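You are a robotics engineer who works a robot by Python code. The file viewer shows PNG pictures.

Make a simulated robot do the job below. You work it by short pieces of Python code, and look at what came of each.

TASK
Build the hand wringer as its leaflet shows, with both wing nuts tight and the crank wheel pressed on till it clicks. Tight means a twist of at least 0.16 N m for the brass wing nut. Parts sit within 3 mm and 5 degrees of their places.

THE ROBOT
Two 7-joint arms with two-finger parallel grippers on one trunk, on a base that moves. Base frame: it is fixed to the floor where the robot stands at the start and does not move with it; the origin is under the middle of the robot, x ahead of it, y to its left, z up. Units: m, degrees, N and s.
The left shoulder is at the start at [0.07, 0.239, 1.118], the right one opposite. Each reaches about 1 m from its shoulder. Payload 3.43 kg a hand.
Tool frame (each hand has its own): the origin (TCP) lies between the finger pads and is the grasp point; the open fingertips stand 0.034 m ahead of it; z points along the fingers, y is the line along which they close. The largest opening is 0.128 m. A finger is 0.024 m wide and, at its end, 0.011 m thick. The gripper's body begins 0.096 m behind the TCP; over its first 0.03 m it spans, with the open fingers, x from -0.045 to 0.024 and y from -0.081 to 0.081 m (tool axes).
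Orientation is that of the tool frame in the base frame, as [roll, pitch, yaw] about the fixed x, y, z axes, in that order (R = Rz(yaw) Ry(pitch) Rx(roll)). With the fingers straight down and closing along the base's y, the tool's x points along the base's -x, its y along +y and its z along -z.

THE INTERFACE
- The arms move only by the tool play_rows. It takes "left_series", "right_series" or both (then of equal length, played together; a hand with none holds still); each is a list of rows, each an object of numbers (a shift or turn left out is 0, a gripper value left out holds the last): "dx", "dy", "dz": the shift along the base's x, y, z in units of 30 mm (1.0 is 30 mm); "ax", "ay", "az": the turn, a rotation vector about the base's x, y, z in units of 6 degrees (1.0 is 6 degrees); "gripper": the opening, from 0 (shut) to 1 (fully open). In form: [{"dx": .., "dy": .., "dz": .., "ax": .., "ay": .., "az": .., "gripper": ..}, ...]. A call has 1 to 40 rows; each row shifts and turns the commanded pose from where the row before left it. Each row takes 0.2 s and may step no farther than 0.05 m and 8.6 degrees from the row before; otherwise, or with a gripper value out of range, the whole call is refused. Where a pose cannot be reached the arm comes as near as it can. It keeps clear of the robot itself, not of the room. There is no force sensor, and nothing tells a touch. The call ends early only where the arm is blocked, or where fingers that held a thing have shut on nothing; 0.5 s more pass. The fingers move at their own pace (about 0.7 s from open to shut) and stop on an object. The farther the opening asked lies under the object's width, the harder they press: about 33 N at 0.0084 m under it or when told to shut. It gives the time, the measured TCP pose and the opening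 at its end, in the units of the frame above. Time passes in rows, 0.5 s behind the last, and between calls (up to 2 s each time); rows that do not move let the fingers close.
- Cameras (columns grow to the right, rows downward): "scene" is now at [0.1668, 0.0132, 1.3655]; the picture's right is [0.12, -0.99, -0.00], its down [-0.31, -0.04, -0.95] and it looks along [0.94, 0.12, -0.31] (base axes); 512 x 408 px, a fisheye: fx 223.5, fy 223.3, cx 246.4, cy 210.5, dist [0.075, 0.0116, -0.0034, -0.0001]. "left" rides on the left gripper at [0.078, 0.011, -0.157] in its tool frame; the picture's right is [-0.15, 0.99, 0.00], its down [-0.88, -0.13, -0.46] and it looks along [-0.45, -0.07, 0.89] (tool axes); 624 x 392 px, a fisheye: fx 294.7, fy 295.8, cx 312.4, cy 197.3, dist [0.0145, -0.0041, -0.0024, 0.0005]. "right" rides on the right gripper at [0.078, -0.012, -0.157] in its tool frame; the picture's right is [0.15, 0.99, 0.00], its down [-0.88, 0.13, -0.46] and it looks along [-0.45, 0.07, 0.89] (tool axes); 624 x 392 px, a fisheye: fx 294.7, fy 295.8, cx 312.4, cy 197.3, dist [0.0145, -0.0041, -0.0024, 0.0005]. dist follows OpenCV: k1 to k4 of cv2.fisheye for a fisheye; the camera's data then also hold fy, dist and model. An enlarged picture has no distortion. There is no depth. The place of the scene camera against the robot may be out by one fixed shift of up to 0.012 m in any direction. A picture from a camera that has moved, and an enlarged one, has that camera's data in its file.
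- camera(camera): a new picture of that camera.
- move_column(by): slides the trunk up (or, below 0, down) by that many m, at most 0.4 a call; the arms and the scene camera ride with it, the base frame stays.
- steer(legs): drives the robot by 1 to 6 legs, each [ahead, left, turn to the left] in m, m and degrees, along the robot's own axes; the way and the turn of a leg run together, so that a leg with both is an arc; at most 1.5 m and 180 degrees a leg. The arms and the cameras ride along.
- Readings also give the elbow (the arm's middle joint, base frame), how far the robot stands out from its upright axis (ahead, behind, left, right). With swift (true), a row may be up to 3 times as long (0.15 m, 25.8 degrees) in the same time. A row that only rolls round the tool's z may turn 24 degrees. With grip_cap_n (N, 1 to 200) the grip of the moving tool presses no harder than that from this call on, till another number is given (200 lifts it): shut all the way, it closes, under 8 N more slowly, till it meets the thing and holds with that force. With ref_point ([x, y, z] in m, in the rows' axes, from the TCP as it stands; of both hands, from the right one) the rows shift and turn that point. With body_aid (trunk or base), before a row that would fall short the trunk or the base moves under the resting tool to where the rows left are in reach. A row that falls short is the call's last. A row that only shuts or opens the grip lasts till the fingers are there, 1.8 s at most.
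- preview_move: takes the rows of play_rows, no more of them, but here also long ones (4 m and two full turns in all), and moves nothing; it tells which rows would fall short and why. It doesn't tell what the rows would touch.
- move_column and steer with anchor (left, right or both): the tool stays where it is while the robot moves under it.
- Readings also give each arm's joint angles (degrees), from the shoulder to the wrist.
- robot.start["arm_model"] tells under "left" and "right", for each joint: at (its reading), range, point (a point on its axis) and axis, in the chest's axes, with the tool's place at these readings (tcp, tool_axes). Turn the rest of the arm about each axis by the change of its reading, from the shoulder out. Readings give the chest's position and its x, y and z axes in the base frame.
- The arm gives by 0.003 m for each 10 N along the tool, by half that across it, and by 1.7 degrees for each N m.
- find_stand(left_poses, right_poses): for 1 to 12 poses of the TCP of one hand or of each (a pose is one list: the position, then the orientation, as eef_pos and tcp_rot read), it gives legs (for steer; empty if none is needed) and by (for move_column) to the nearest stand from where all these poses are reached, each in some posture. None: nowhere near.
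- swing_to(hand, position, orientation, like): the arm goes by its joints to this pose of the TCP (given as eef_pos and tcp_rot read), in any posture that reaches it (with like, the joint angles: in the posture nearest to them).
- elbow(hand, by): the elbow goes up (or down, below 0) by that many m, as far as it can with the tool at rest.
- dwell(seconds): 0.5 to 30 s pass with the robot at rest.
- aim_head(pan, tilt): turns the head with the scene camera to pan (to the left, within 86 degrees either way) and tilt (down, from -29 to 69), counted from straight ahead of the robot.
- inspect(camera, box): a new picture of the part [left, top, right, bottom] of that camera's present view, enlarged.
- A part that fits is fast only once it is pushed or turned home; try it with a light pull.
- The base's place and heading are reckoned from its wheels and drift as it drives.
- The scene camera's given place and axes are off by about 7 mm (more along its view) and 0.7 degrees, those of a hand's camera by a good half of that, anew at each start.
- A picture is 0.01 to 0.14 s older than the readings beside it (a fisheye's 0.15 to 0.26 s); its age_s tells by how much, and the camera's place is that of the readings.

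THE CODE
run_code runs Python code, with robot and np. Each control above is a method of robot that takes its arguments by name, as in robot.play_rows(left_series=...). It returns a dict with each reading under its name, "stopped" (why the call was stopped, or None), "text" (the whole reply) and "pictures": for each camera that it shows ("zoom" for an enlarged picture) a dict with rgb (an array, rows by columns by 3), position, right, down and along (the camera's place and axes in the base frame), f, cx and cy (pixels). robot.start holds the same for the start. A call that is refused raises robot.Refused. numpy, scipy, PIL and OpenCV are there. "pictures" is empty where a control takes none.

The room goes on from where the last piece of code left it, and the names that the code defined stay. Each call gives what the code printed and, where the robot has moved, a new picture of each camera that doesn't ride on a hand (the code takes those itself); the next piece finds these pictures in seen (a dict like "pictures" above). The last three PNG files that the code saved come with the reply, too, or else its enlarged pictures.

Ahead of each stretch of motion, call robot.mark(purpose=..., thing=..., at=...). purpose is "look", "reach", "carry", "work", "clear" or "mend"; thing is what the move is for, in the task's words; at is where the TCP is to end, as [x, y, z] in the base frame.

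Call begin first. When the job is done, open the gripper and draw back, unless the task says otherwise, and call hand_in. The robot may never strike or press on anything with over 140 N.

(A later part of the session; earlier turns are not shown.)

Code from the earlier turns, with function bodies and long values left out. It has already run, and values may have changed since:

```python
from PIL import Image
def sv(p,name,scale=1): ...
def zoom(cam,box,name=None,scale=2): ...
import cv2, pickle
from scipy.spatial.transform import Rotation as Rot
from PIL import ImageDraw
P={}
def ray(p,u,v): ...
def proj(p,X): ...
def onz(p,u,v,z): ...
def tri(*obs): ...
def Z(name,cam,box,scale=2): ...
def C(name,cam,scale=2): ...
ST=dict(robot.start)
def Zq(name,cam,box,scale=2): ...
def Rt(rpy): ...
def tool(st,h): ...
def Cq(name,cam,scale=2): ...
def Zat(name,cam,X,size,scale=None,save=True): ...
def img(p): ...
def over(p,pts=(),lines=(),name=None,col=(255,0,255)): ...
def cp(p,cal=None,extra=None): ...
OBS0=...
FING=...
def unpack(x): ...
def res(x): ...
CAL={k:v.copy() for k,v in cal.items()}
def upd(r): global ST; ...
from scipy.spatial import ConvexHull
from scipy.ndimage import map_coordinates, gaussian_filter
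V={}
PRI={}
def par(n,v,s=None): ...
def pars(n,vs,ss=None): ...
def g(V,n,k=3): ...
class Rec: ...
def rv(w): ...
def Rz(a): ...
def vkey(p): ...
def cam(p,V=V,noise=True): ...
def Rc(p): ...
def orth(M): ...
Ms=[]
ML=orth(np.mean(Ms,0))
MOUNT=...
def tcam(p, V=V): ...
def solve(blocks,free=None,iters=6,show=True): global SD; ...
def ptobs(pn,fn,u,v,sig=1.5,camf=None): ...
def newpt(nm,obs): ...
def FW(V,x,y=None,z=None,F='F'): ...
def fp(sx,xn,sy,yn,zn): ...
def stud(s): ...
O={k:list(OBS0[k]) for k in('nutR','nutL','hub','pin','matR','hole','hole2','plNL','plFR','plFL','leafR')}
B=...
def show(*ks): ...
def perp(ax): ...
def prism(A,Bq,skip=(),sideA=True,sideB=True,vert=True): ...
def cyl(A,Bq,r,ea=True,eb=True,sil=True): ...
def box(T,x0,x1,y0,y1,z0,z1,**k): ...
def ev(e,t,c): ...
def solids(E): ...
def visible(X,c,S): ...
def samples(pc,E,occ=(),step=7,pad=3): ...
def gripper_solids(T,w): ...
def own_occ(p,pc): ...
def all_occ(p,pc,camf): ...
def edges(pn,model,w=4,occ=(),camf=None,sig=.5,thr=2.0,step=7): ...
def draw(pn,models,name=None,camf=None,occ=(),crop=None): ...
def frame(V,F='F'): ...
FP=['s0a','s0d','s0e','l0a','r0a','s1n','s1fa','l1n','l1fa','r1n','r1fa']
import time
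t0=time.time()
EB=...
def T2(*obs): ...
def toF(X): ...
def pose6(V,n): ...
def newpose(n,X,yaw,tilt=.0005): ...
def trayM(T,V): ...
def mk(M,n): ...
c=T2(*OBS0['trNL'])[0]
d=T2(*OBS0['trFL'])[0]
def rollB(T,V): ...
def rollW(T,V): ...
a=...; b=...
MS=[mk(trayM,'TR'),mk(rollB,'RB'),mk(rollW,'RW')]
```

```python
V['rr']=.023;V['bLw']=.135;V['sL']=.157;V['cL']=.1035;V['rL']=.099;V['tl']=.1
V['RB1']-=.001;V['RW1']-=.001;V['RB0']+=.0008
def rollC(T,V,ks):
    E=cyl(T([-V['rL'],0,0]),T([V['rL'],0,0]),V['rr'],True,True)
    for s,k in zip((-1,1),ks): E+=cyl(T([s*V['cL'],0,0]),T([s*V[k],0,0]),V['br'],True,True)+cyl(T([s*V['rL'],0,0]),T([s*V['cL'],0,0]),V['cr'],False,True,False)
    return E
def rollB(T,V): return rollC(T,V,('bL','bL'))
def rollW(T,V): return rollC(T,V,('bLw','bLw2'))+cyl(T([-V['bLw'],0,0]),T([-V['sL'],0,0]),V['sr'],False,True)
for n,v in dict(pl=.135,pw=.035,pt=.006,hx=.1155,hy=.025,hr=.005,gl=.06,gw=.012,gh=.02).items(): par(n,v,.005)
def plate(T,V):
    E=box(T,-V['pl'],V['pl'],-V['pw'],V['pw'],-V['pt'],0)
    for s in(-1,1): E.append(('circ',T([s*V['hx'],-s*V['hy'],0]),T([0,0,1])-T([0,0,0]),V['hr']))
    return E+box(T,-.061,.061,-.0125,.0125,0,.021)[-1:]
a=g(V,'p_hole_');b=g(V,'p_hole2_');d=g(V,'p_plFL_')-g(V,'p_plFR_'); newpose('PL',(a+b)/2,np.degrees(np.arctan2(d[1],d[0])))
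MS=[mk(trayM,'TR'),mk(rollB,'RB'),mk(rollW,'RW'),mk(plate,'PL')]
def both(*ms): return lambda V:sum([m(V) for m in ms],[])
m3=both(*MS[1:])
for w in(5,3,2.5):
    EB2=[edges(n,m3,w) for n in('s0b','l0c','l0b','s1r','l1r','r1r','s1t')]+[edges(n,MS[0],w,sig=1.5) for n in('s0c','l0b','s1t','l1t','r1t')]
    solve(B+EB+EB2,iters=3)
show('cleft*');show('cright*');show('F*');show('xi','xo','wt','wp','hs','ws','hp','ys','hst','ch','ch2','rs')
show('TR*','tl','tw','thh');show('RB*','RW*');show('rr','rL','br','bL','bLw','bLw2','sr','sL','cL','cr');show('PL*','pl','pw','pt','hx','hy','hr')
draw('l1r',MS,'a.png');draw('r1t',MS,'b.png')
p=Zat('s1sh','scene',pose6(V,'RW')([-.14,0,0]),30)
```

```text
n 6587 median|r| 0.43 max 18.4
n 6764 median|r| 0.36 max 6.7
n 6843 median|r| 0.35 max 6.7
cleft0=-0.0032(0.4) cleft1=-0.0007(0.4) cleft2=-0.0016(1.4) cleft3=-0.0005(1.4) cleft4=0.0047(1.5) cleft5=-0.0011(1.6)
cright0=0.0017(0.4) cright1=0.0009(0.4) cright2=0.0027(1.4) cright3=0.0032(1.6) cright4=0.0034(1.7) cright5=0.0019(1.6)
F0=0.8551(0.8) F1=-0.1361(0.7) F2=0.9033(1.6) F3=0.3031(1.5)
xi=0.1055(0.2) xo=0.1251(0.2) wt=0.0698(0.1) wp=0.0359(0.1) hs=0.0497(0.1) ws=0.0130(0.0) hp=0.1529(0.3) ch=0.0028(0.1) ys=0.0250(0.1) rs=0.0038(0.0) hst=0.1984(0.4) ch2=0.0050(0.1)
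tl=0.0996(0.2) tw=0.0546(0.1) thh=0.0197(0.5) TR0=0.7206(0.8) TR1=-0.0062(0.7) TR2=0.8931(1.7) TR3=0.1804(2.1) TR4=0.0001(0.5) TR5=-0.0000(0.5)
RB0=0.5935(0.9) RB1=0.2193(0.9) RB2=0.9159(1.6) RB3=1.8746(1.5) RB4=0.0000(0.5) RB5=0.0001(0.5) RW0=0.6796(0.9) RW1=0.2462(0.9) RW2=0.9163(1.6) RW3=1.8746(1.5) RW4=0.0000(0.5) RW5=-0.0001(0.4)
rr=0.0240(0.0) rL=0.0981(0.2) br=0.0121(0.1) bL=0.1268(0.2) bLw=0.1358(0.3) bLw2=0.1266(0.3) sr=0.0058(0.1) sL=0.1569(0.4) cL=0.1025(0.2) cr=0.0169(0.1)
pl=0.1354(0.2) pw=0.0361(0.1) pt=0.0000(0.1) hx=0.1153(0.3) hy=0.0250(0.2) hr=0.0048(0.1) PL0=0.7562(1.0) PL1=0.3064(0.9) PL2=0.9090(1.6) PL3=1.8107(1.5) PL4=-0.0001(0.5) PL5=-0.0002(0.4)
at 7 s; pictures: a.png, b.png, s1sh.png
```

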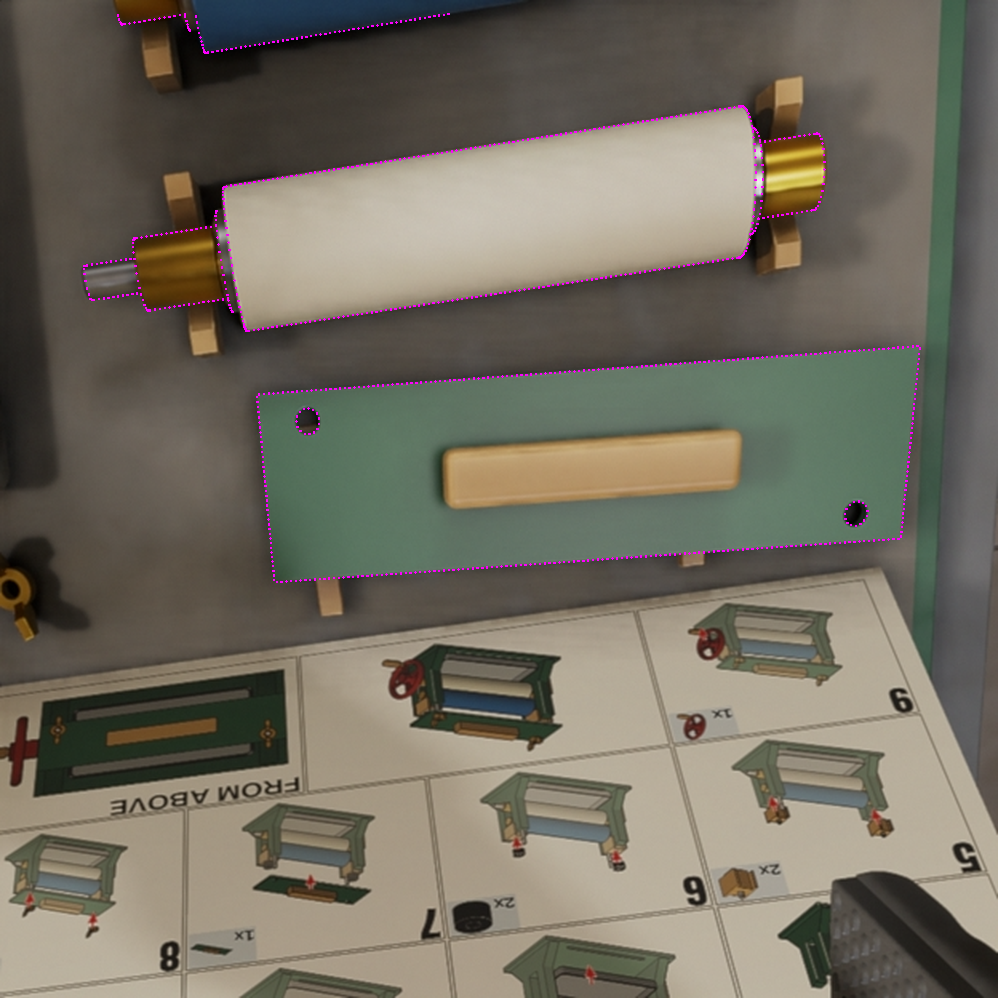

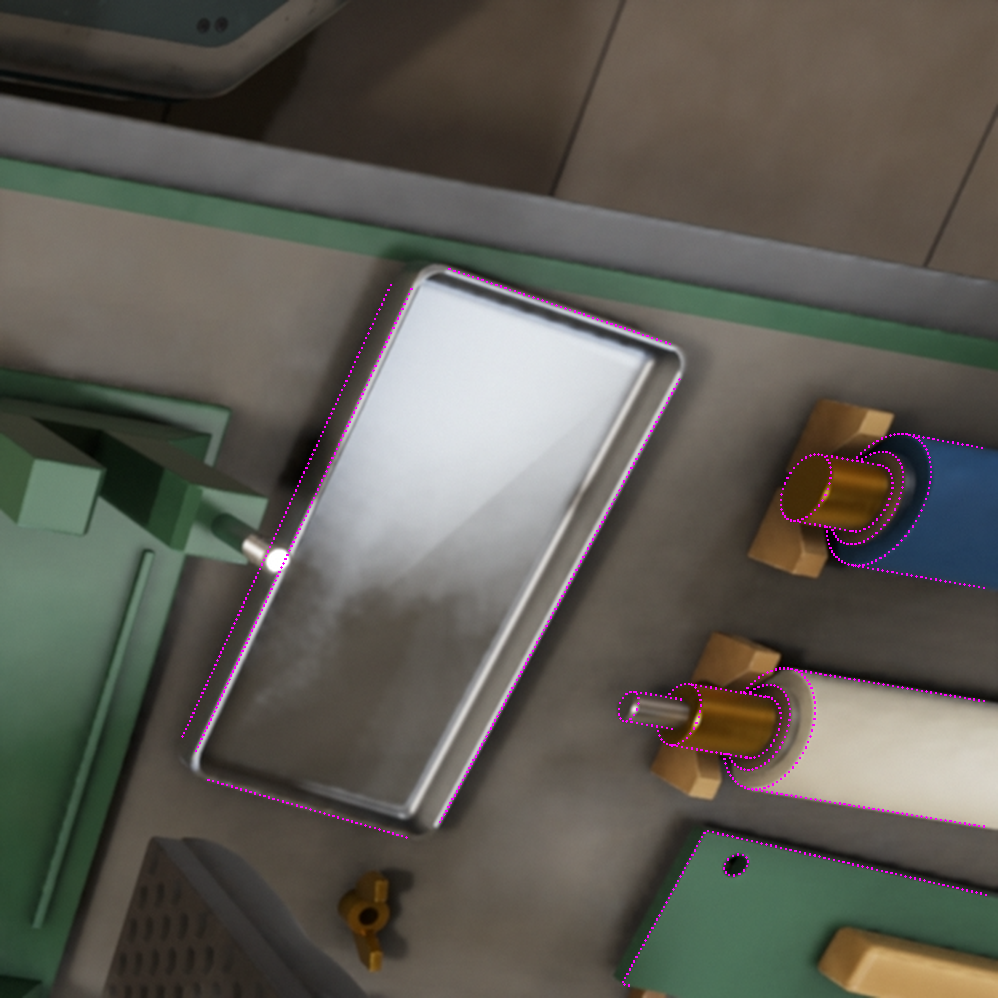

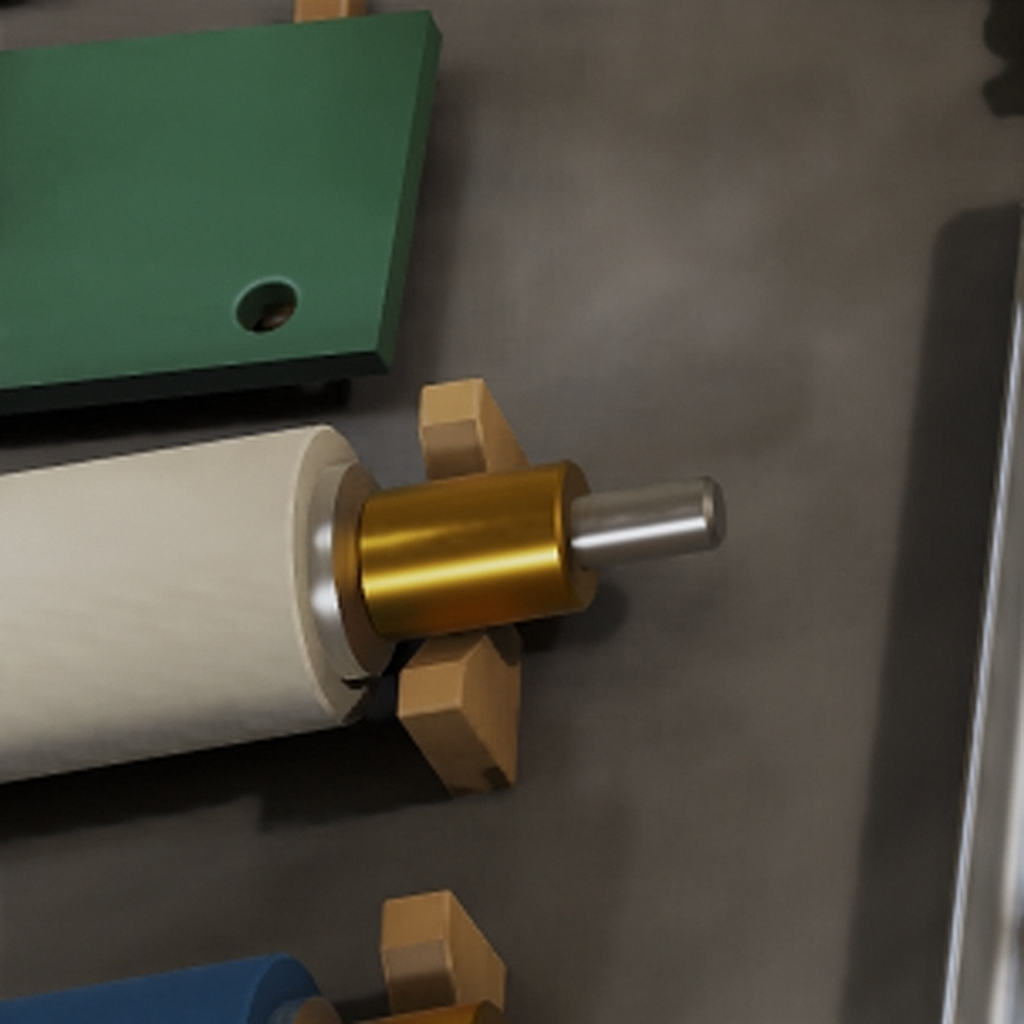

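```python
par('pt',.006,.00001)
from scipy.spatial.transform import Slerp
MOUNT0=dict(MOUNT)
for h in('left','right'): pars('m'+h,np.zeros(6),[.0003]*3+[.0012]*3)
def tcam(p,V=V):
    if isinstance(p,str): p=P[p]
    t,R=MOUNT[p['cam']]; m=g(V,'m'+p['cam'],6); t=t+m[:3]; R=R@rv(m[3:]); c=g(V,'c'+p['cam'],6)
    q={k:p[k] for k in p if k not in('right','down','along')}; q['position']=t+R@c[:3]; q['R']=R@rv(c[3:]); return q
def toolV(p,V=V):
    a=cam(p,V); b=tcam(p,V); R=a['R']@b['R'].T; return a['position']-R@b['position'],R
def lg(R): return Rot.from_matrix(R).as_rotvec()
def readobs(pn):
    t,R=tool(P[pn]['st'],P[pn]['cam'])
    def f(V):
        t2,R2=toolV(pn,V); return np.r_[(t2-t)/.0008,lg(R2@R.T)/.002]
    return f
RO=[readobs(n) for n in('L0','R0','L1','R1')]
solve(B+EB+EB2+RO,iters=3)
def down(yaw,lean=0):
    # yaw: where the hand camera looks (deg, base); lean: fingers lean that way
    return Rz(np.radians(yaw))@rv([0,-np.radians(lean),0])@np.diag([-1.,1,-1])
CMD={'left':toolV('L1'),'right':toolV('R1')}; GR={'left':1.,'right':1.}
def plan(h,wps,sm=2.0):
    p0,R0=CMD[h]; ts=[0];ps=[p0];Rs=[R0];gs=[GR[h]]
    for w in wps:
        p=np.array(w.get('p',ps[-1]),float); R=w.get('R',Rs[-1]); gg=w['w']/.128 if 'w' in w else gs[-1]
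        T=max(np.linalg.norm(p-ps[-1])/w.get('v',.04),np.degrees(np.linalg.norm(lg(R@Rs[-1].T)))/w.get('a',8.),w.get('T',0.01))
        ts.append(ts[-1]+T);ps.append(p);Rs.append(R);gs.append(gg)
    ps=np.array(ps); sl=Slerp(ts,Rot.from_matrix(Rs)); n=int(np.ceil(ts[-1]+sm-1e-6)); out=[]
    for k in range(1,n+1):
        tt=np.clip(k*(ts[-1]+sm)/n-np.linspace(0,sm,21),0,ts[-1])
        out.append((np.array([np.interp(tt,ts,ps[:,i]).mean() for i in range(3)]),sl(tt).mean().as_matrix(),float(np.interp(tt[0],ts,gs))))
    return out
def torows(h,seq):
    p0,R0=CMD[h]; rows=[]; g0=GR[h]
    for p,R,gg in seq:
        d=(p-p0)/.03; a=np.degrees(lg(R@R0.T))/6
        r=dict(zip(('dx','dy','dz','ax','ay','az'),[float(x) for x in np.r_[d,a]]))
        if abs(gg-g0)>1e-9: r['gripper']=float(np.clip(gg,0,1))
        rows.append(r); p0,R0,g0=p,R,gg
    return rows
def rep(hs=('left','right')):
    for h in hs:
        t,R=tool(ST,h); print(ST['time_s'],h,'F',toF(t),'err mm',((t-CMD[h][0])@Rz(V['F3'])*1000).round(1),'deg',np.degrees(lg(R@CMD[h][1].T)@Rz(V['F3'])).round(2),'w',ST[h+'_gripper_width'],'q',ST[h+'_joint angles'])
def go(left=None,right=None,dry=False,sm=2.0,seqs=None,quiet=False,**kw):
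    S=seqs or {h:plan(h,w,sm) for h,w in(('left',left),('right',right)) if w}
    n=max(map(len,S.values()))
    for h in S: S[h]=S[h]+[S[h][-1]]*(n-len(S[h]))
    if dry:
        k=int(np.ceil(n/40)); print(n,'rows:',robot.preview_move(**{h+'_series':torows(h,S[h][::-1][::k][::-1]) for h in S})['text']); return
    for i in range(0,n,40):
        r=upd(robot.play_rows(**{h+'_series':torows(h,S[h][i:i+40]) for h in S},**kw))
        for h in S: e=S[h][i:i+40][-1]; CMD[h]=e[:2]; GR[h]=e[2]
        ST['cmd']=dict(CMD)
        if r['stopped']: print(r['text']); rep(S); raise RuntimeError('stopped')
    if not quiet: rep(S)
    return r
yawT=np.degrees(V['TR3']); pT=pose6(V,'TR')([.012,0,0]); pT[2]=.9335
wp=[dict(p=pT+[0,0,.09],R=down(yawT)),dict(p=pT+[0,0,.045],v=.025)]
go(left=wp,dry=True)
robot.mark(purpose='reach',thing='drip tray',at=pT.tolist())
r=go(left=wp); print(r['text'])
C('L2','left',1.6); Zat('s2h','scene',CMD['left'][0]+[0,0,.1],170); Zat('r2h','right',CMD['left'][0]+[0,0,.1],200)
```

```text
n 6867 median|r| 0.43 max 13.3
15 rows: every row is in reach
11.4 left F [-0.0786  0.1624  0.0777] err mm [-1.  -0.3  3.2] deg [0.02 0.2  0.01] w 0.1279 q [93.0, 19.1, -107.2, 118.5, 84.6, -74.4, 91.8]
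time_s: 11.4
left_eef_pos: [0.7318, -0.0054, 0.9817]
left_tcp_rot: [180.0, -0.2, -169.7]
left_gripper_width: 0.1279
left_joint angles: [93.0, 19.1, -107.2, 118.5, 84.6, -74.4, 91.8]
left_elbow: [0.6473, 0.3071, 1.3148]
right_eef_pos: [0.794, -0.3369, 1.4401]
right_tcp_rot: [180.0, -0.1, -161.7]
right_gripper_width: 0.1278
right_joint angles: [139.4, 52.6, -92.5, 106.1, -48.4, 115.0, -117.5]
right_elbow: [0.717, -0.6296, 1.5179]
left joints allow a turn about the tool's z of: [260.0, -80.0]
trunk travel left (down, up): [-0.778, 0.162]
robot x, y, heading: [0.294, -0.1736, 18.1]
stands out: [0.555, 0.299, 0.419, 0.636]
chest position: [0.3026, -0.1746, 1.3002]
chest axes: [[0.9494, 0.314, -0.0036], [-0.314, 0.9494, 0.0011], [0.0038, 0.0001, 1.0]]
head pan, tilt: [-12.0, 49.9]
at 11 s; pictures: scene, L2.png, s2h.png, r2h.png
```

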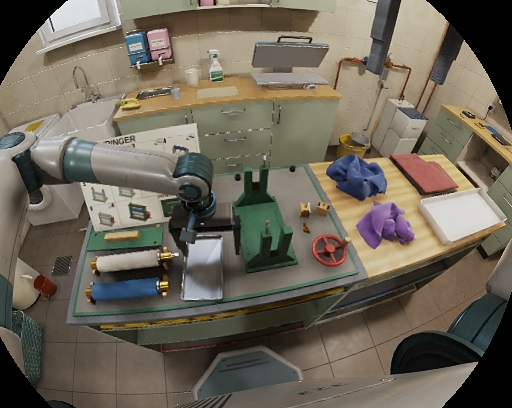

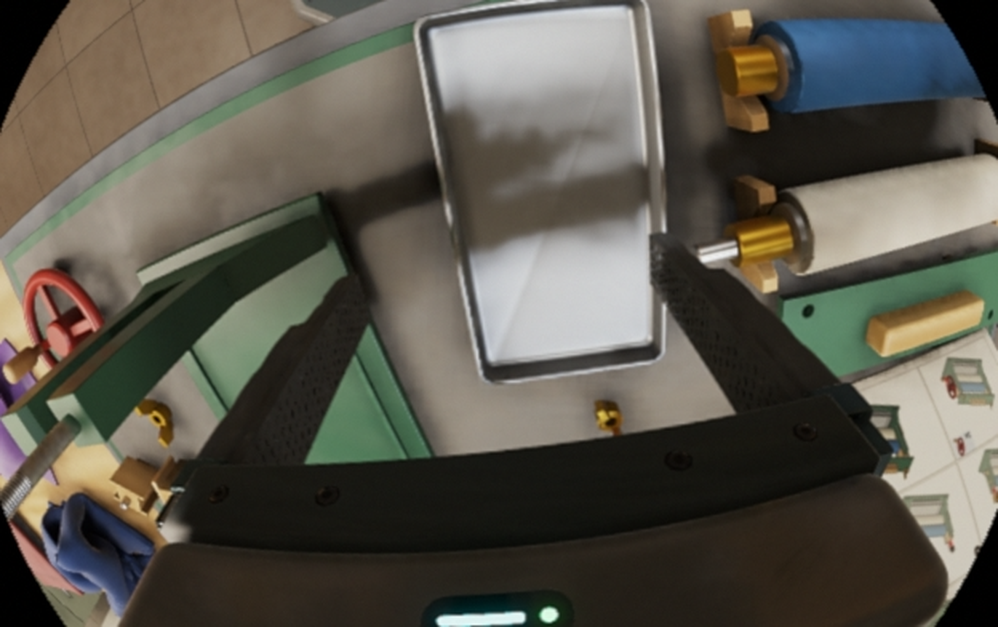

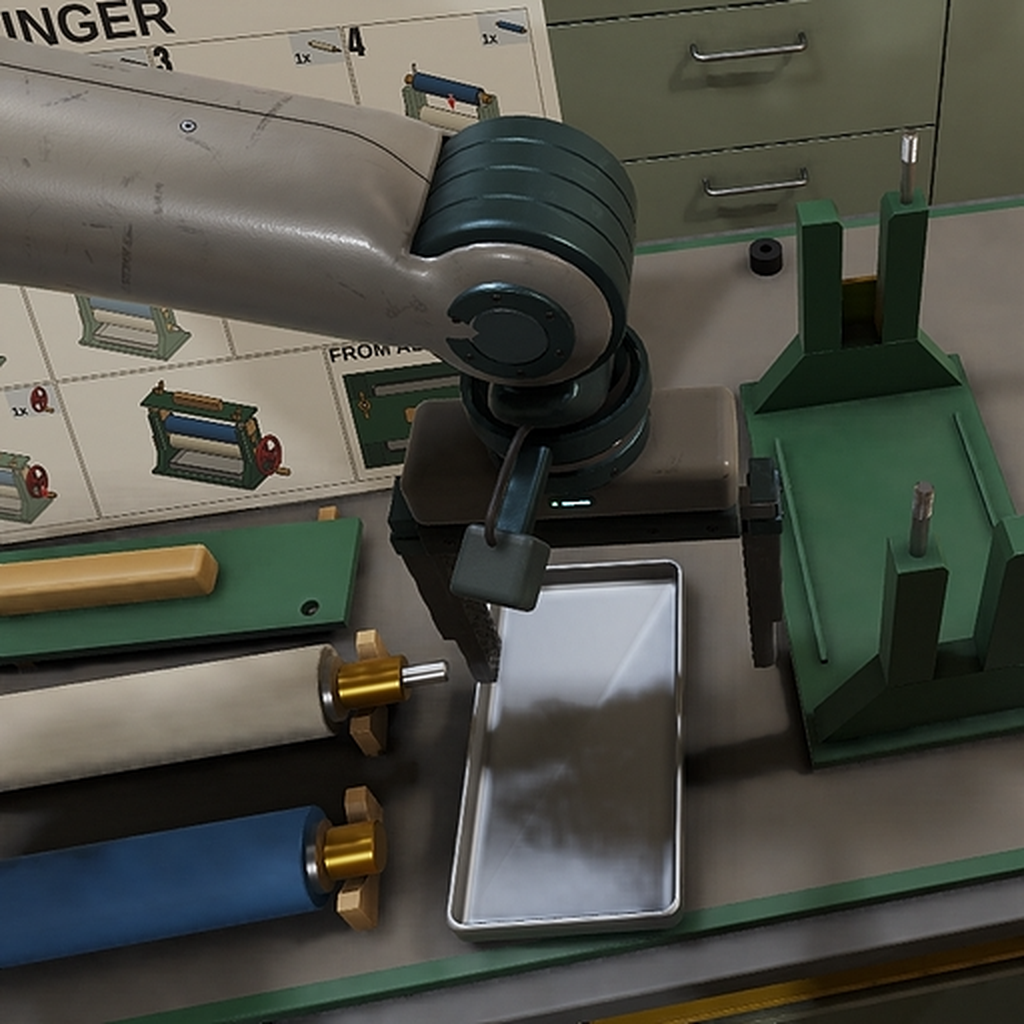

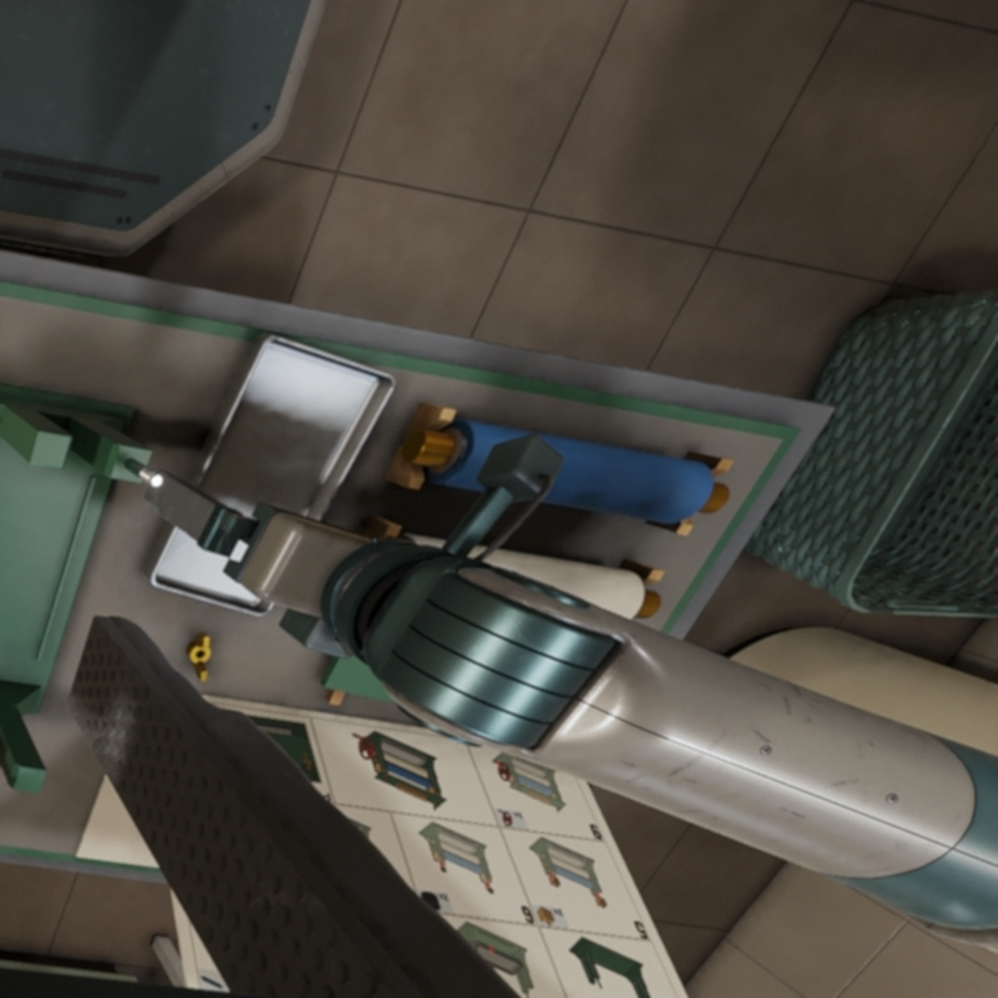

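```python
Zat('l2a','left',FW(V,-.115,0.03,.06),170,save=False); Zat('l2b','left',pose6(V,'RW')([-.1,0.02,0]),170,save=False); Zat('l2c','left',g(V,'TR'),260,save=False)
Zat('r2n','right',FW(V,-.115,0,.1),104,save=False); Zat('r2fa','right',FW(V,.115,0,.1),104,save=False); Zat('s2f','scene',FW(V,0,0,.1),130,save=False)
def track(items,ws=(12,6,3),free=None,extra=(),occ=(),show=False):
    ks=tuple({vkey(P[n]) for n,*_ in items})
    fr=lambda k:k.startswith(ks) or bool(free and free(k))
    for w in ws:
        bl=[edges(it[0],it[1],w,occ=occ,**{'sig':max(.5,w/6),**(it[2] if len(it)>2 else {})}) for it in items]; solve(bl+list(extra),fr,iters=5,show=False)
    print([(f.pn,len(f.Q),float(np.median(np.abs(f(V))).round(2)) if len(f.Q) else None) for f in bl]); return bl
RO+=[readobs('L2'),readobs('r2n')]
EB3=track([('l2a',frame),('l2b',m3),('l2c',MS[0],dict(sig=2)),('r2n',frame),('r2fa',frame),('s2f',frame)],extra=RO[-2:])
EB2=[edges(n,m3,2.5) for n in('s0b','l0c','l0b','s1r','l1r','r1r','s1t')]+[edges(n,MS[0],2.5,sig=1.5) for n in('s0c','l0b','s1t','l1t','r1t')]
solve(B+EB+EB2+EB3+RO,iters=4)
show('cleft*','mleft*');show('F*','TR*')
def verr(pn):
    h=P[pn]['cam']; t,R=toolV(pn); c=P[pn]['st']['cmd'][h]
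    print(pn,'tool F',toF(t),'vis-cmd mm',((t-c[0])@Rz(V['F3'])*1000).round(2),'deg',np.degrees(lg(R@c[1].T)@Rz(V['F3'])).round(2)); return t,R
t,R=verr('L2'); verr('r2n')
print('tray in tool',R.T@(g(V,'TR')-t))
for o in([('s2h',533,611),('r2h',535,436)],[('s2h',450,592),('r2h',564,460)],[('s2h',548,545),('r2h',509,468)],[('s2h',548,545),('r2h',527,497)],[('s2h',533,611),('r2h',509,468)]):
    X,e=T2(*o); print(R.T@(X-t),e)
draw('l2a',[frame],'a.png');draw('l2c',MS,'b.png');draw('l2b',MS,'c.png')
```

```text
[('l2a', 463, 0.51), ('l2b', 622, 0.78), ('l2c', 34, 0.17), ('r2n', 253, 0.47), ('r2fa', 291, 0.38), ('s2f', 332, 0.3)]
n 8508 median|r| 0.4 max 8.3
cleft0=-0.0035(0.3) cleft1=-0.0008(0.3) cleft2=-0.0012(1.4) cleft3=-0.0010(1.0) cleft4=0.0060(1.1) cleft5=-0.0016(1.2) mleft0=0.0001(0.3) mleft1=0.0001(0.3) mleft2=0.0002(0.3) mleft3=-0.0002(0.9) mleft4=0.0004(1.0) mleft5=-0.0005(1.0)
F0=0.8552(0.6) F1=-0.1364(0.4) F2=0.9046(1.3) F3=0.3035(1.1) TR0=0.7209(0.6) TR1=-0.0067(0.4) TR2=0.8944(1.4) TR3=0.1806(1.8) TR4=0.0001(0.5) TR5=-0.0001(0.5)
L2 tool F [-0.0778  0.1608  0.0756] vis-cmd mm [-0.19 -1.35  1.69] deg [-0.02  0.14 -0.04]
r2n tool F [-0.1177 -0.1739  0.5356] vis-cmd mm [ 0.4  -0.02 -0.33] deg [-0.02 -0.04  0.03]
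tray in tool [0.0117 0.0016 0.0858]
[ 0.1006  0.0012 -0.1783] [3.3, 3.3]
[ 0.0934  0.0268 -0.1769] [0.5, 0.5]
[ 0.0823 -0.0047 -0.1853] [1.1, 1.1]
[ 0.0773  0.0005 -0.1893] [9.3, 9.3]
[ 0.0864  0.0084 -0.1614] [7.3, 7.3]
at 11 s; pictures: a.png, b.png, c.png
```

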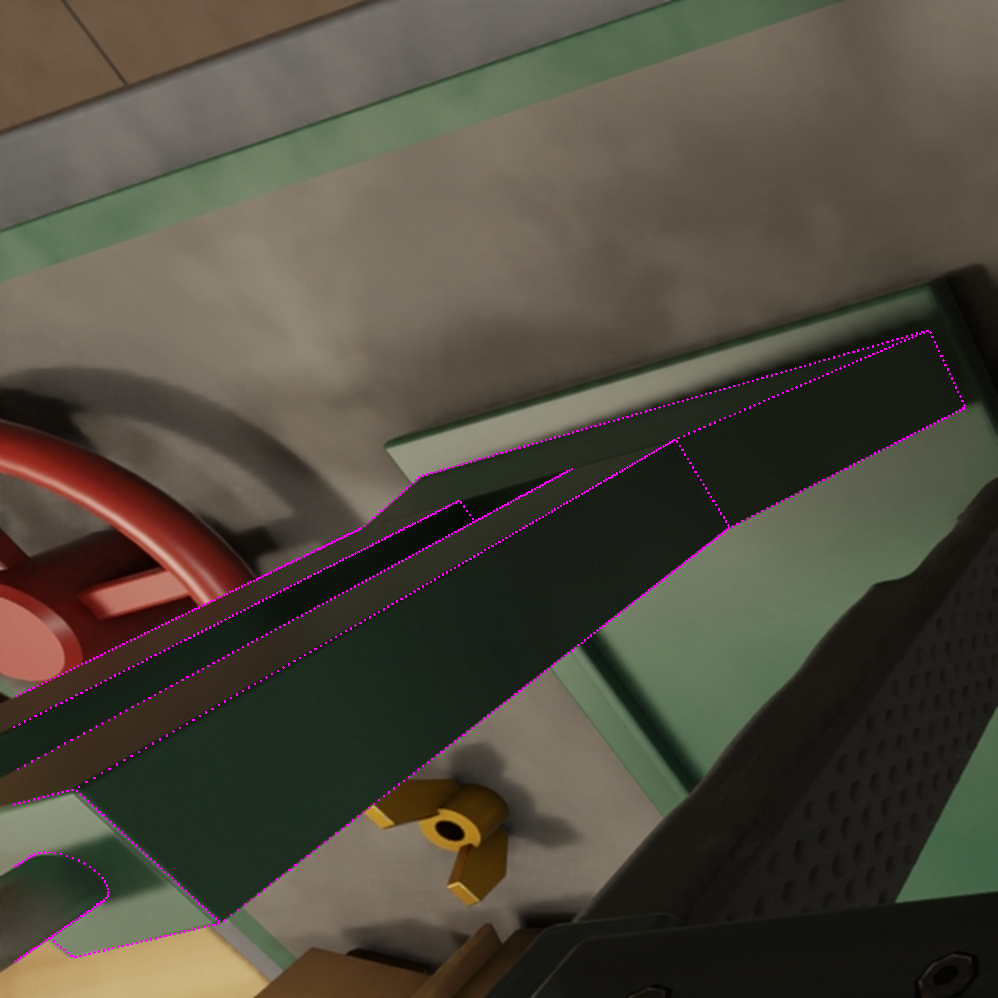

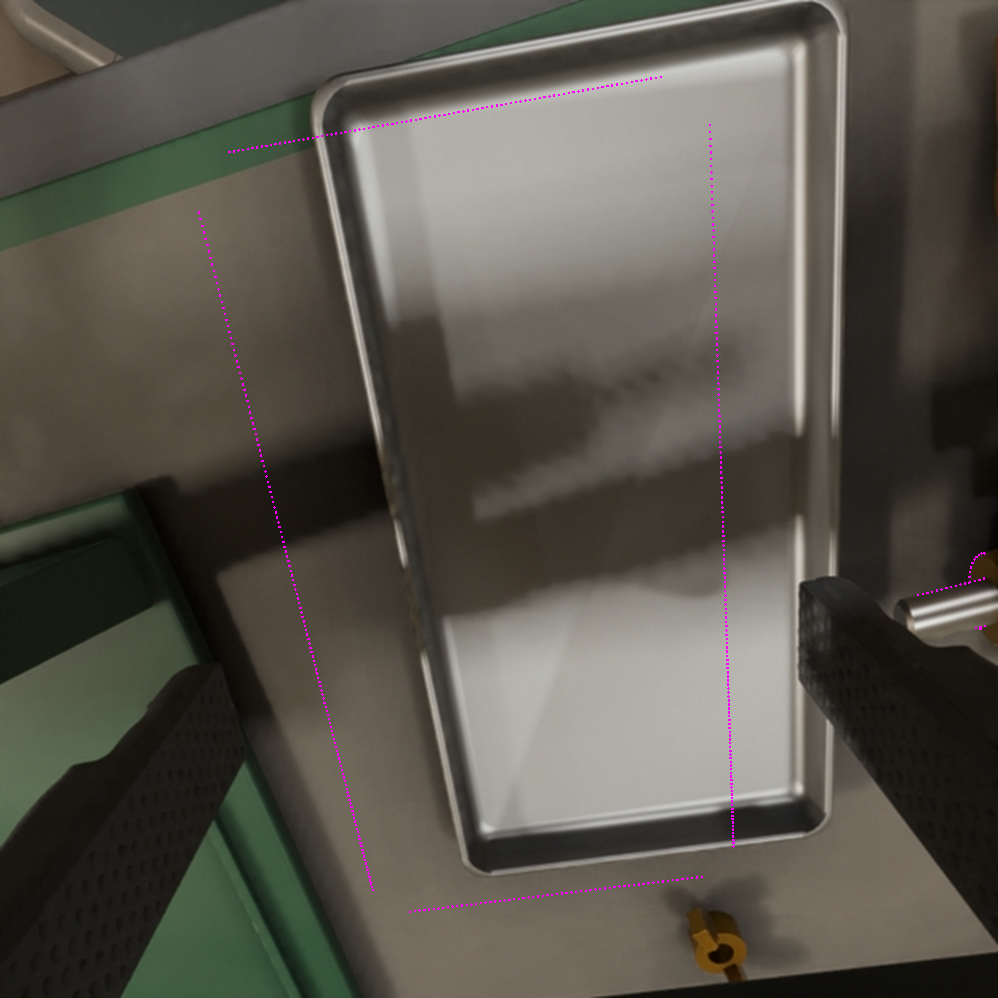

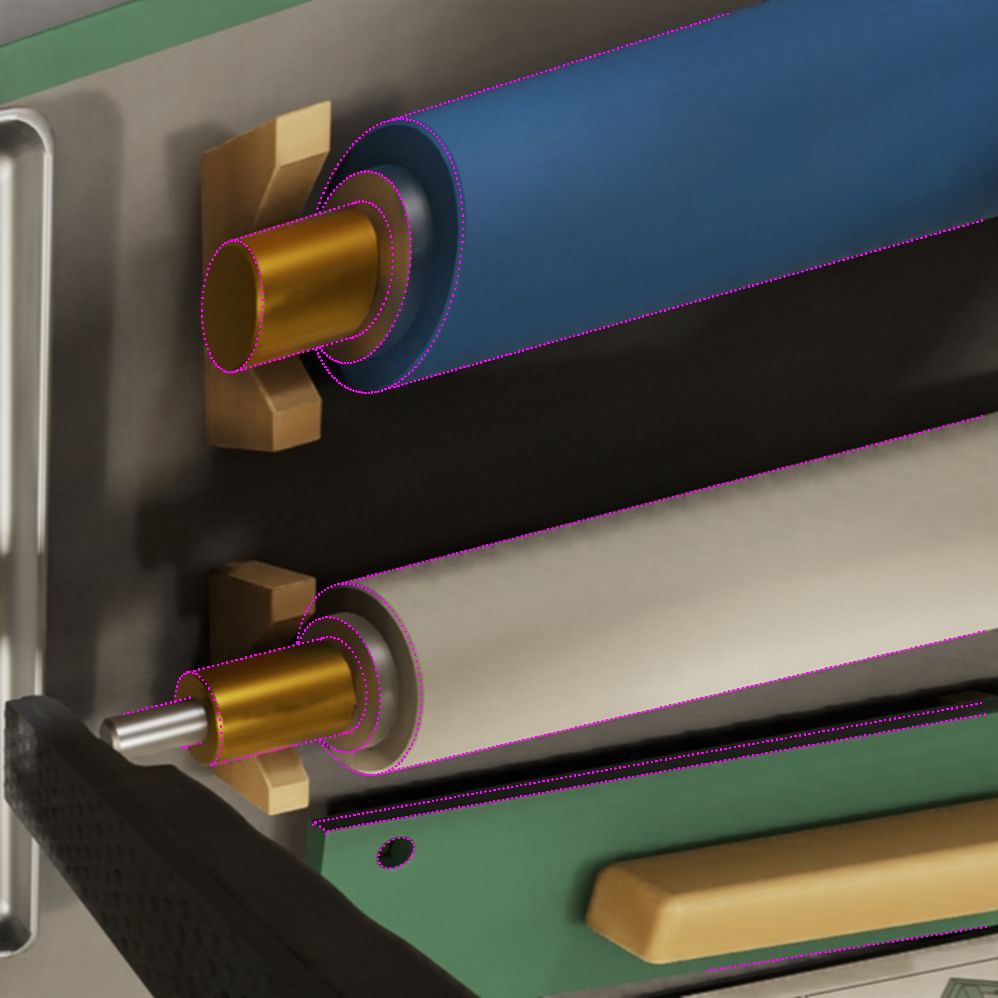

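```python
Zat('l2c','left',g(V,'TR')+[0,.025,0],280,save=False); Zat('s2t','scene',g(V,'TR')+[0,.025,0],100,save=False); Zat('r2t','right',g(V,'TR')+[0,.025,0],104,save=False)
print(P['l2c']['position'],P['L2']['position'])
a=T2(('s2h',676,910),('r2h',273,341)); b=T2(('s2h',453,921),('r2h',393,378)); print(a,b)
print(onz(cam('l2c'),0,0,.913))
im=Image.new('RGB',(2022,1024)); im.paste(draw('s2t',MS),(0,0)); im.paste(draw('r2t',MS),(1024,0)); im.save('a.png'); draw('l2c',MS,'b.png')
```

```text
[ 0.6534 -0.0083  1.1374] [ 0.6534 -0.0083  1.1374]
(array([ 0.6207, -0.0493,  0.9165]), [1.9, 1.9]) (array([0.6019, 0.0505, 0.9159]), [1.0, 1.0])
[ 0.5947 -0.0943  0.913 ]
at 11 s; pictures: b.png
```

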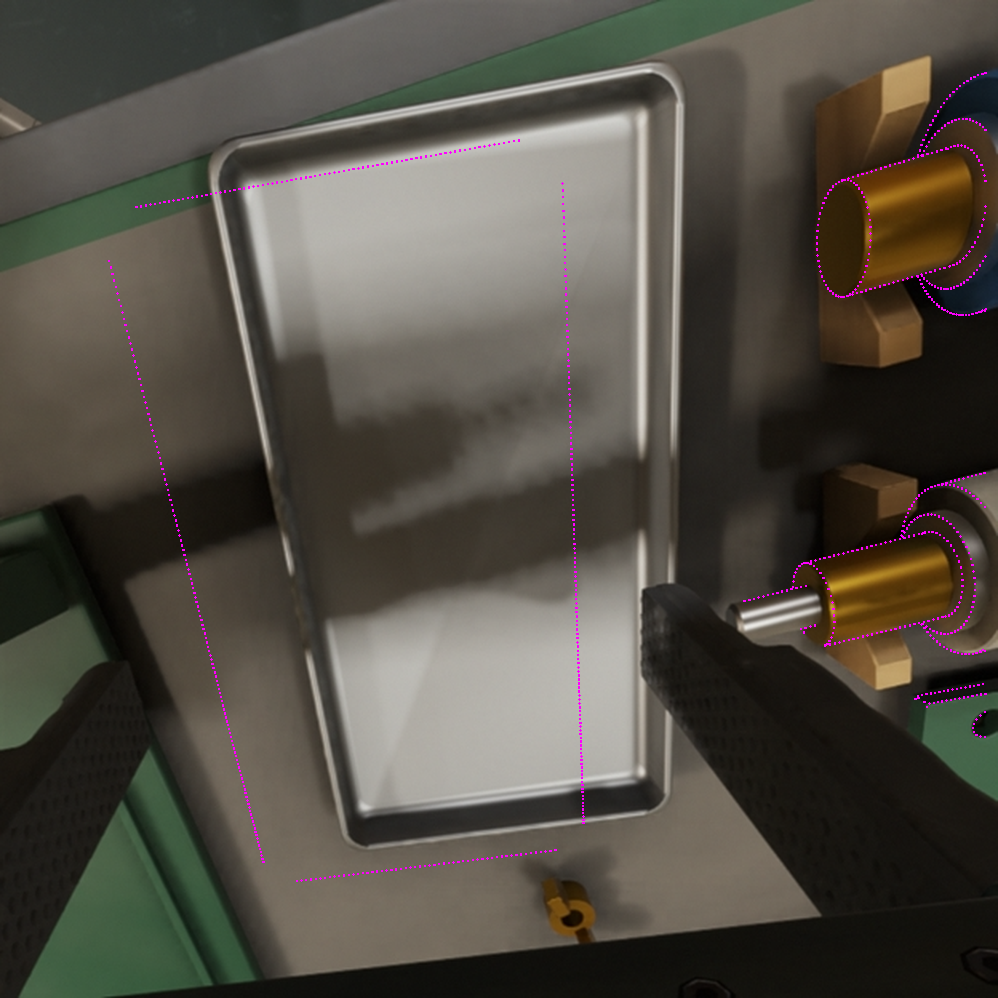

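```python
newpose('TS',g(V,'TR')+[-.0135,.024,0],np.degrees(V['TR3']),tilt=.02)
mt=mk(trayM,'TS')
def fit(items,free,ws=(10,5,3),occ=(),extra=()):
    fr=(lambda k:k.startswith(tuple(free))) if not callable(free) else free
    for w in ws:
        bl=[edges(it[0],it[1],w,occ=occ,**{'sig':max(.5,w/6),**(it[2] if len(it)>2 else {})}) for it in items]; solve(bl+list(extra),fr,iters=6,show=False)
    print([(f.pn,len(f.Q),float(np.median(np.abs(f(V))).round(2)) if len(f.Q) else None) for f in bl]); return bl
fit([('l2c',mt),('s2t',mt),('r2t',mt)],['TS']); show('TS*')
print('shaft tip in tray frame',(pose6(V,'RW')([-.158,0,0])-g(V,'TS'))@Rz(V['TS3']))
def mont(ims,name,size=660,cols=2):
    rows=(len(ims)+cols-1)//cols; M=Image.new('RGB',(size*cols,size*rows))
    for i,im in enumerate(ims): M.paste(im.resize((size,int(size*im.height/im.width)),Image.LANCZOS),(size*(i%cols),size*(i//cols)))
    M.save(name)
draw('s2t',[mt],'a.png');draw('l2c',[mt],'b.png')
```

```text
[('l2c', 161, 1.11), ('s2t', 171, 0.84), ('r2t', 136, 0.97)]
TS0=0.7061(0.0) TS1=0.0193(0.1) TS2=0.8935(0.1) TS3=0.1872(0.7) TS4=-0.0141(2.0) TS5=0.0081(1.3)
shaft tip in tray frame [0.0347 0.0699 0.0239]
at 11 s; pictures: a.png, b.png
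```

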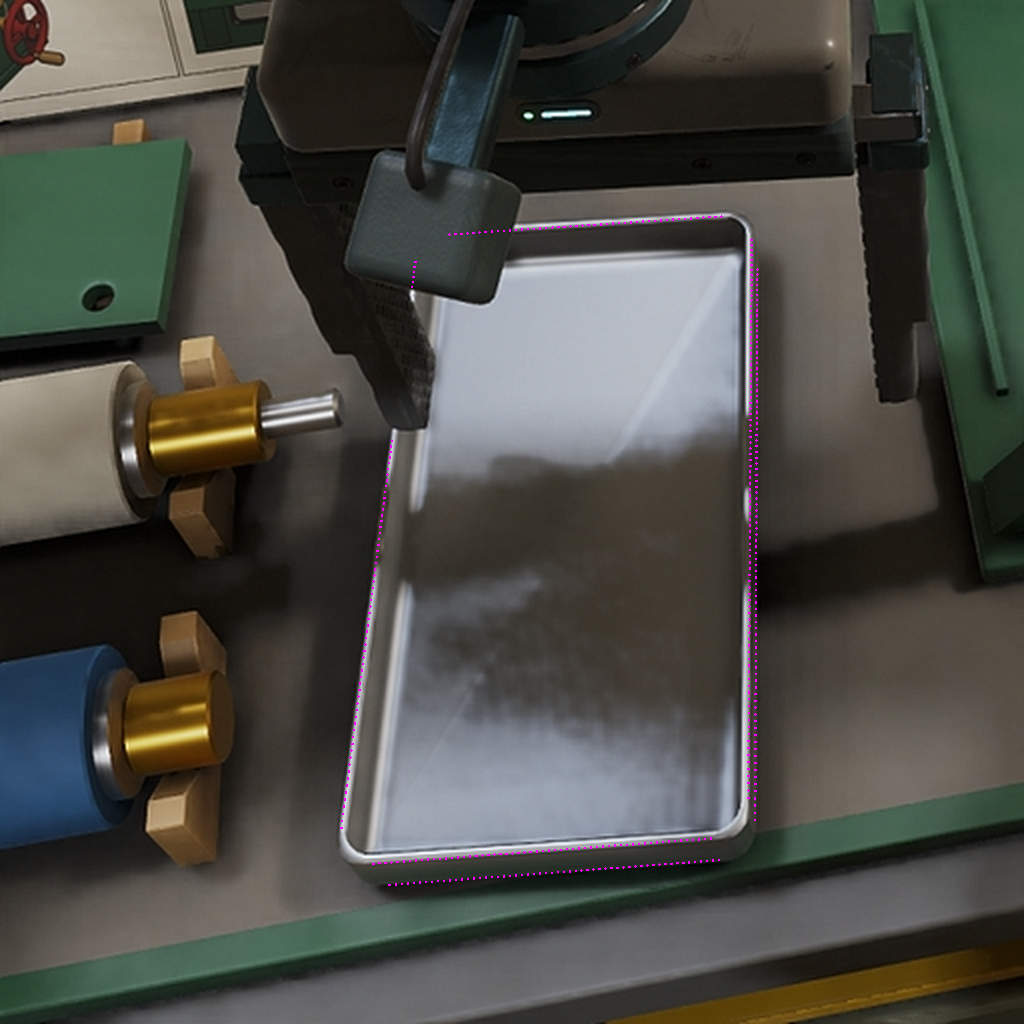

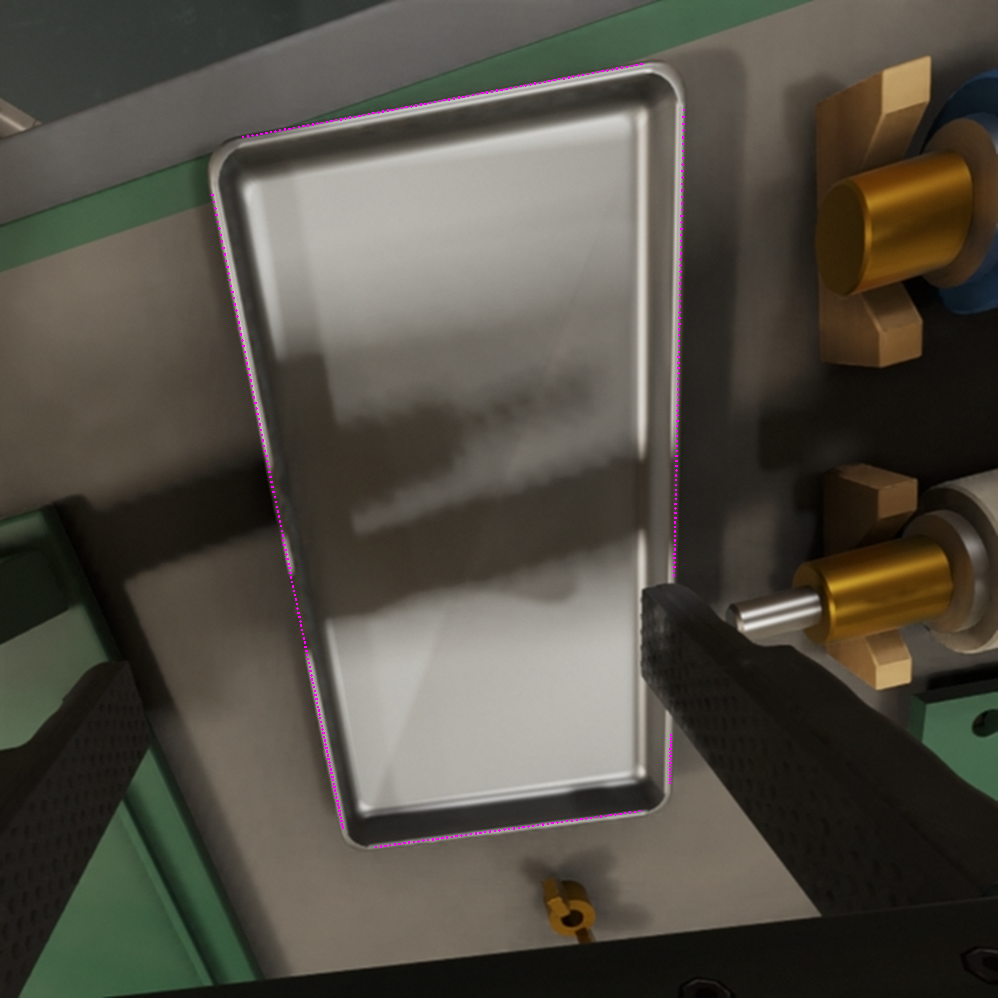

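```python
def sync(pn): CMD[P[pn]['cam']]=toolV(pn)
def grip(h,w,**kw):
    r=upd(robot.play_rows(**{h+'_series':[{'gripper':float(w/.128)}]},**kw)); GR[h]=w/.128; ST['cmd']=dict(CMD); rep([h]); return r
sync('L2')
yawT=np.degrees((V['TS3']+V['TR3'])/2); pT=pose6(V,'TS')([.004,0,0]); pT[2]=.9345
robot.mark(purpose='reach',thing='drip tray',at=pT.tolist())
go(left=[dict(p=pT+[0,0,.032],R=down(yawT),v=.02),dict(p=pT,v=.012)],sm=1.5)
grip('left',0,grip_cap_n=20)
Zat('l3c','left',g(V,'TS'),330,save=False); RO3=readobs('l3c')
Zat('l3b','left',pose6(V,'RW')([-.1,0.02,0]),200,save=False);Zat('l3a','left',FW(V,-.115,0.05,.03),120,save=False)
track([('l3b',m3),('l3a',frame)],extra=[RO3]); verr('l3c'); draw('l3c',[mt,m3],'a.png')
```

```text
13.2 left F [-0.0945  0.1942  0.0308] err mm [-2.7  1.5  0.9] deg [-0.04 -0.3   0.26] w 0.1279 q [89.7, 22.7, -111.4, 122.1, 77.4, -72.1, 94.1]
14.1 left F [-0.0947  0.1947  0.0311] err mm [-2.9  2.   1.2] deg [ 0.08 -0.21  0.26] w 0.1098 q [89.7, 22.7, -111.4, 122.1, 77.5, -72.1, 94.0]
[('l3b', 470, 0.61), ('l3a', 378, 0.35)]
l3c tool F [-0.0946  0.1945  0.0298] vis-cmd mm [-2.8   1.85 -0.11] deg [ 0.07 -0.16  0.24]
at 14 s; pictures: scene, a.png
```

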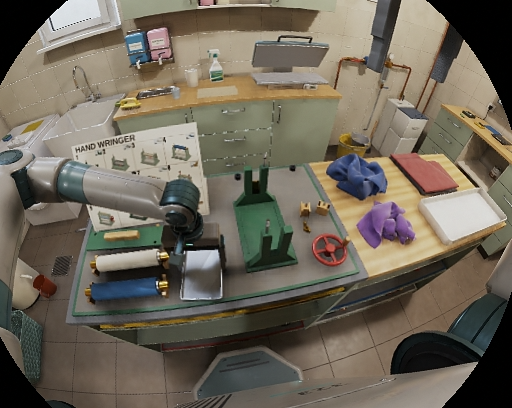

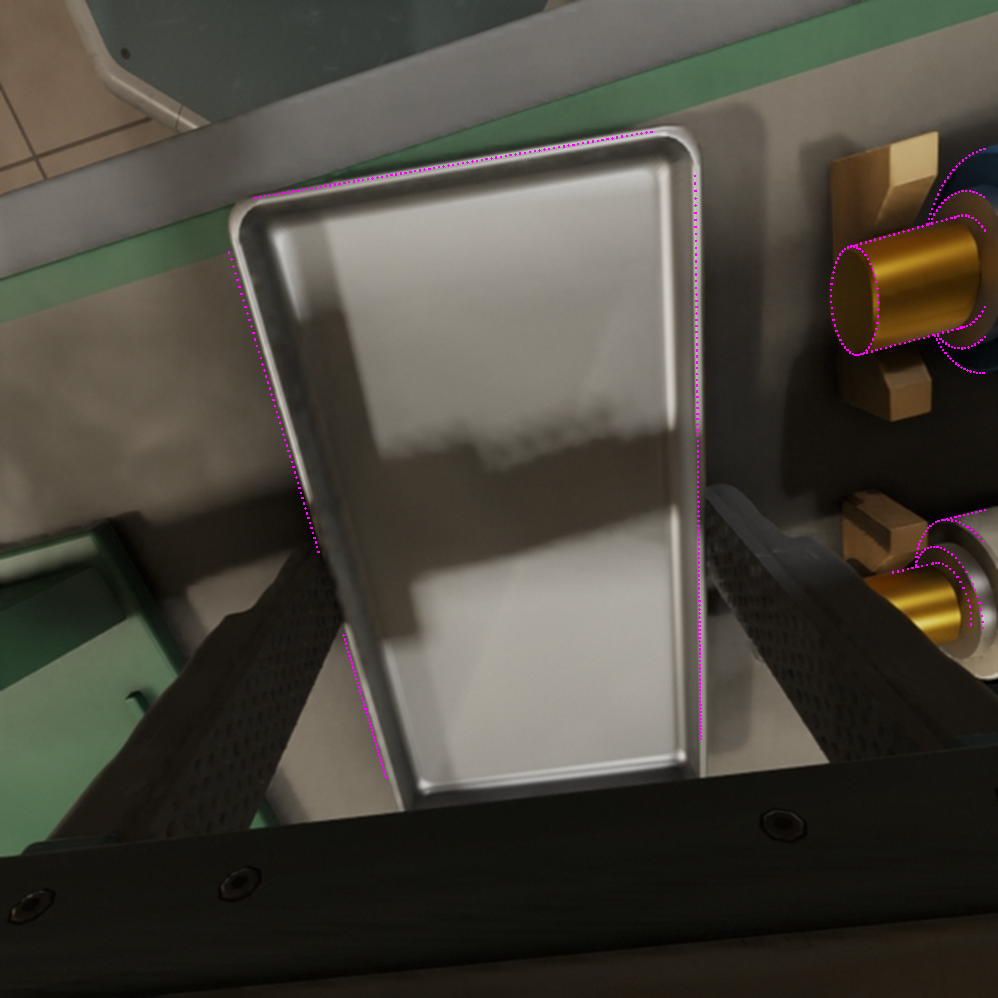

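```python
print('leaf top R',toF(T2(('s1leaf',935,187),('L1',351,366))[0]),'bottom R',toF(g(V,'p_leafR_')))
OFF={'left':np.zeros(3),'right':np.zeros(3)}
OFF['left']=Rz(V['F3'])@np.array([-.19,-1.35,1.69])/1000
def sync(pn):
    h=P[pn]['cam']; t,R=toolV(pn); OFF[h]=OFF[h]+t-CMD[h][0]; CMD[h]=(t,R); print('cum offset',(OFF[h]@Rz(V['F3'])*1000).round(1))
def poseG(V,n):
    R=RG[n]@rv([V[n+'3'],V[n+'4'],V[n+'5']]); o=g(V,n); return lambda X:np.array(X)@R.T+o
RG={}
def TR_(T): o=T([0,0,0]); return o,(T(np.eye(3))-o).T
def inhand(n,pn,T,sp=(.002,.002,.001),sr=(.02,.02,.02)):
    t,R=toolV(pn); o,Ro=TR_(T); RG[n]=R.T@Ro; pars(n,np.r_[R.T@(o-t),0,0,0],list(sp)+list(sr))
def mkG(M,n): return lambda V:M(poseG(V,n),V)
def place(n,X,Ro):
    o,Rh=TR_(poseG(V,n)); R=Ro@Rh.T; return dict(p=np.array(X)-R@o,R=R)
inhand('HT','l3c',pose6(V,'TS'),sp=(.002,.002,.0003),sr=(.003,.003,.02)); RG['HT']=np.diag([-1.,1,-1])
fit([('l3c',mkG(trayM,'HT'),dict(camf=tcam))],['HT'],ws=(5,3)); show('HT*')
sync('l3c'); yF=np.degrees(V['F3']); p0=toF(CMD['left'][0]); ox=V['HT0']
wp=[dict(p=FW(V,p0+[0,-.004,.04]),v=.025),dict(p=FW(V,-.04,.135,.1),R=down(yF),v=.03),dict(p=FW(V,ox,.118,.1),v=.03),dict(p=FW(V,ox,.085,.1),v=.02),dict(p=FW(V,ox,0,.07),v=.025),dict(p=FW(V,ox,0,.053),v=.012)]
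go(left=wp,dry=True)
robot.mark(purpose='carry',thing='drip tray',at=FW(V,ox,0,.041).tolist())
go(left=wp,sm=1.5)
def lookF(tag,h,items=None,model=None):
    model=model or frame
    Zat(tag+'n',h,FW(V,-.115,0,.08),392,save=False); Zat(tag+'c',h,CMD[h][0]+CMD[h][1]@[0,0,.03],330,save=False)
    return track([(tag+'n',model),(tag+'c',model)],extra=[readobs(tag+'c')])
C('L4','left',1.6); Zat('r4','right',FW(V,0,0,.05),140); Zat('s4','scene',FW(V,0,0,.05),130)
```

```text
leaf top R [0.2595 0.1681 0.2391] bottom R [ 0.0952  0.1596 -0.0081]
[('l3c', 125, 0.63)]
HT0=0.0017(0.1) HT1=-0.0012(0.1) HT2=0.0424(0.2) HT3=0.0018(3.0) HT4=-0.0011(2.3) HT5=0.0000(1.0)
cum offset [-3.   0.5  1.6]
15 rows: every row is in reach
17.5 left F [0.0042 0.0017 0.0514] err mm [ 2.5  1.7 -1.6] deg [-0.1  -0.2  -0.19] w 0.1094 q [89.0, -2.5, -105.0, 85.4, 89.8, -74.7, 87.1]
at 17 s; pictures: scene, L4.png, r4.png, s4.png
```

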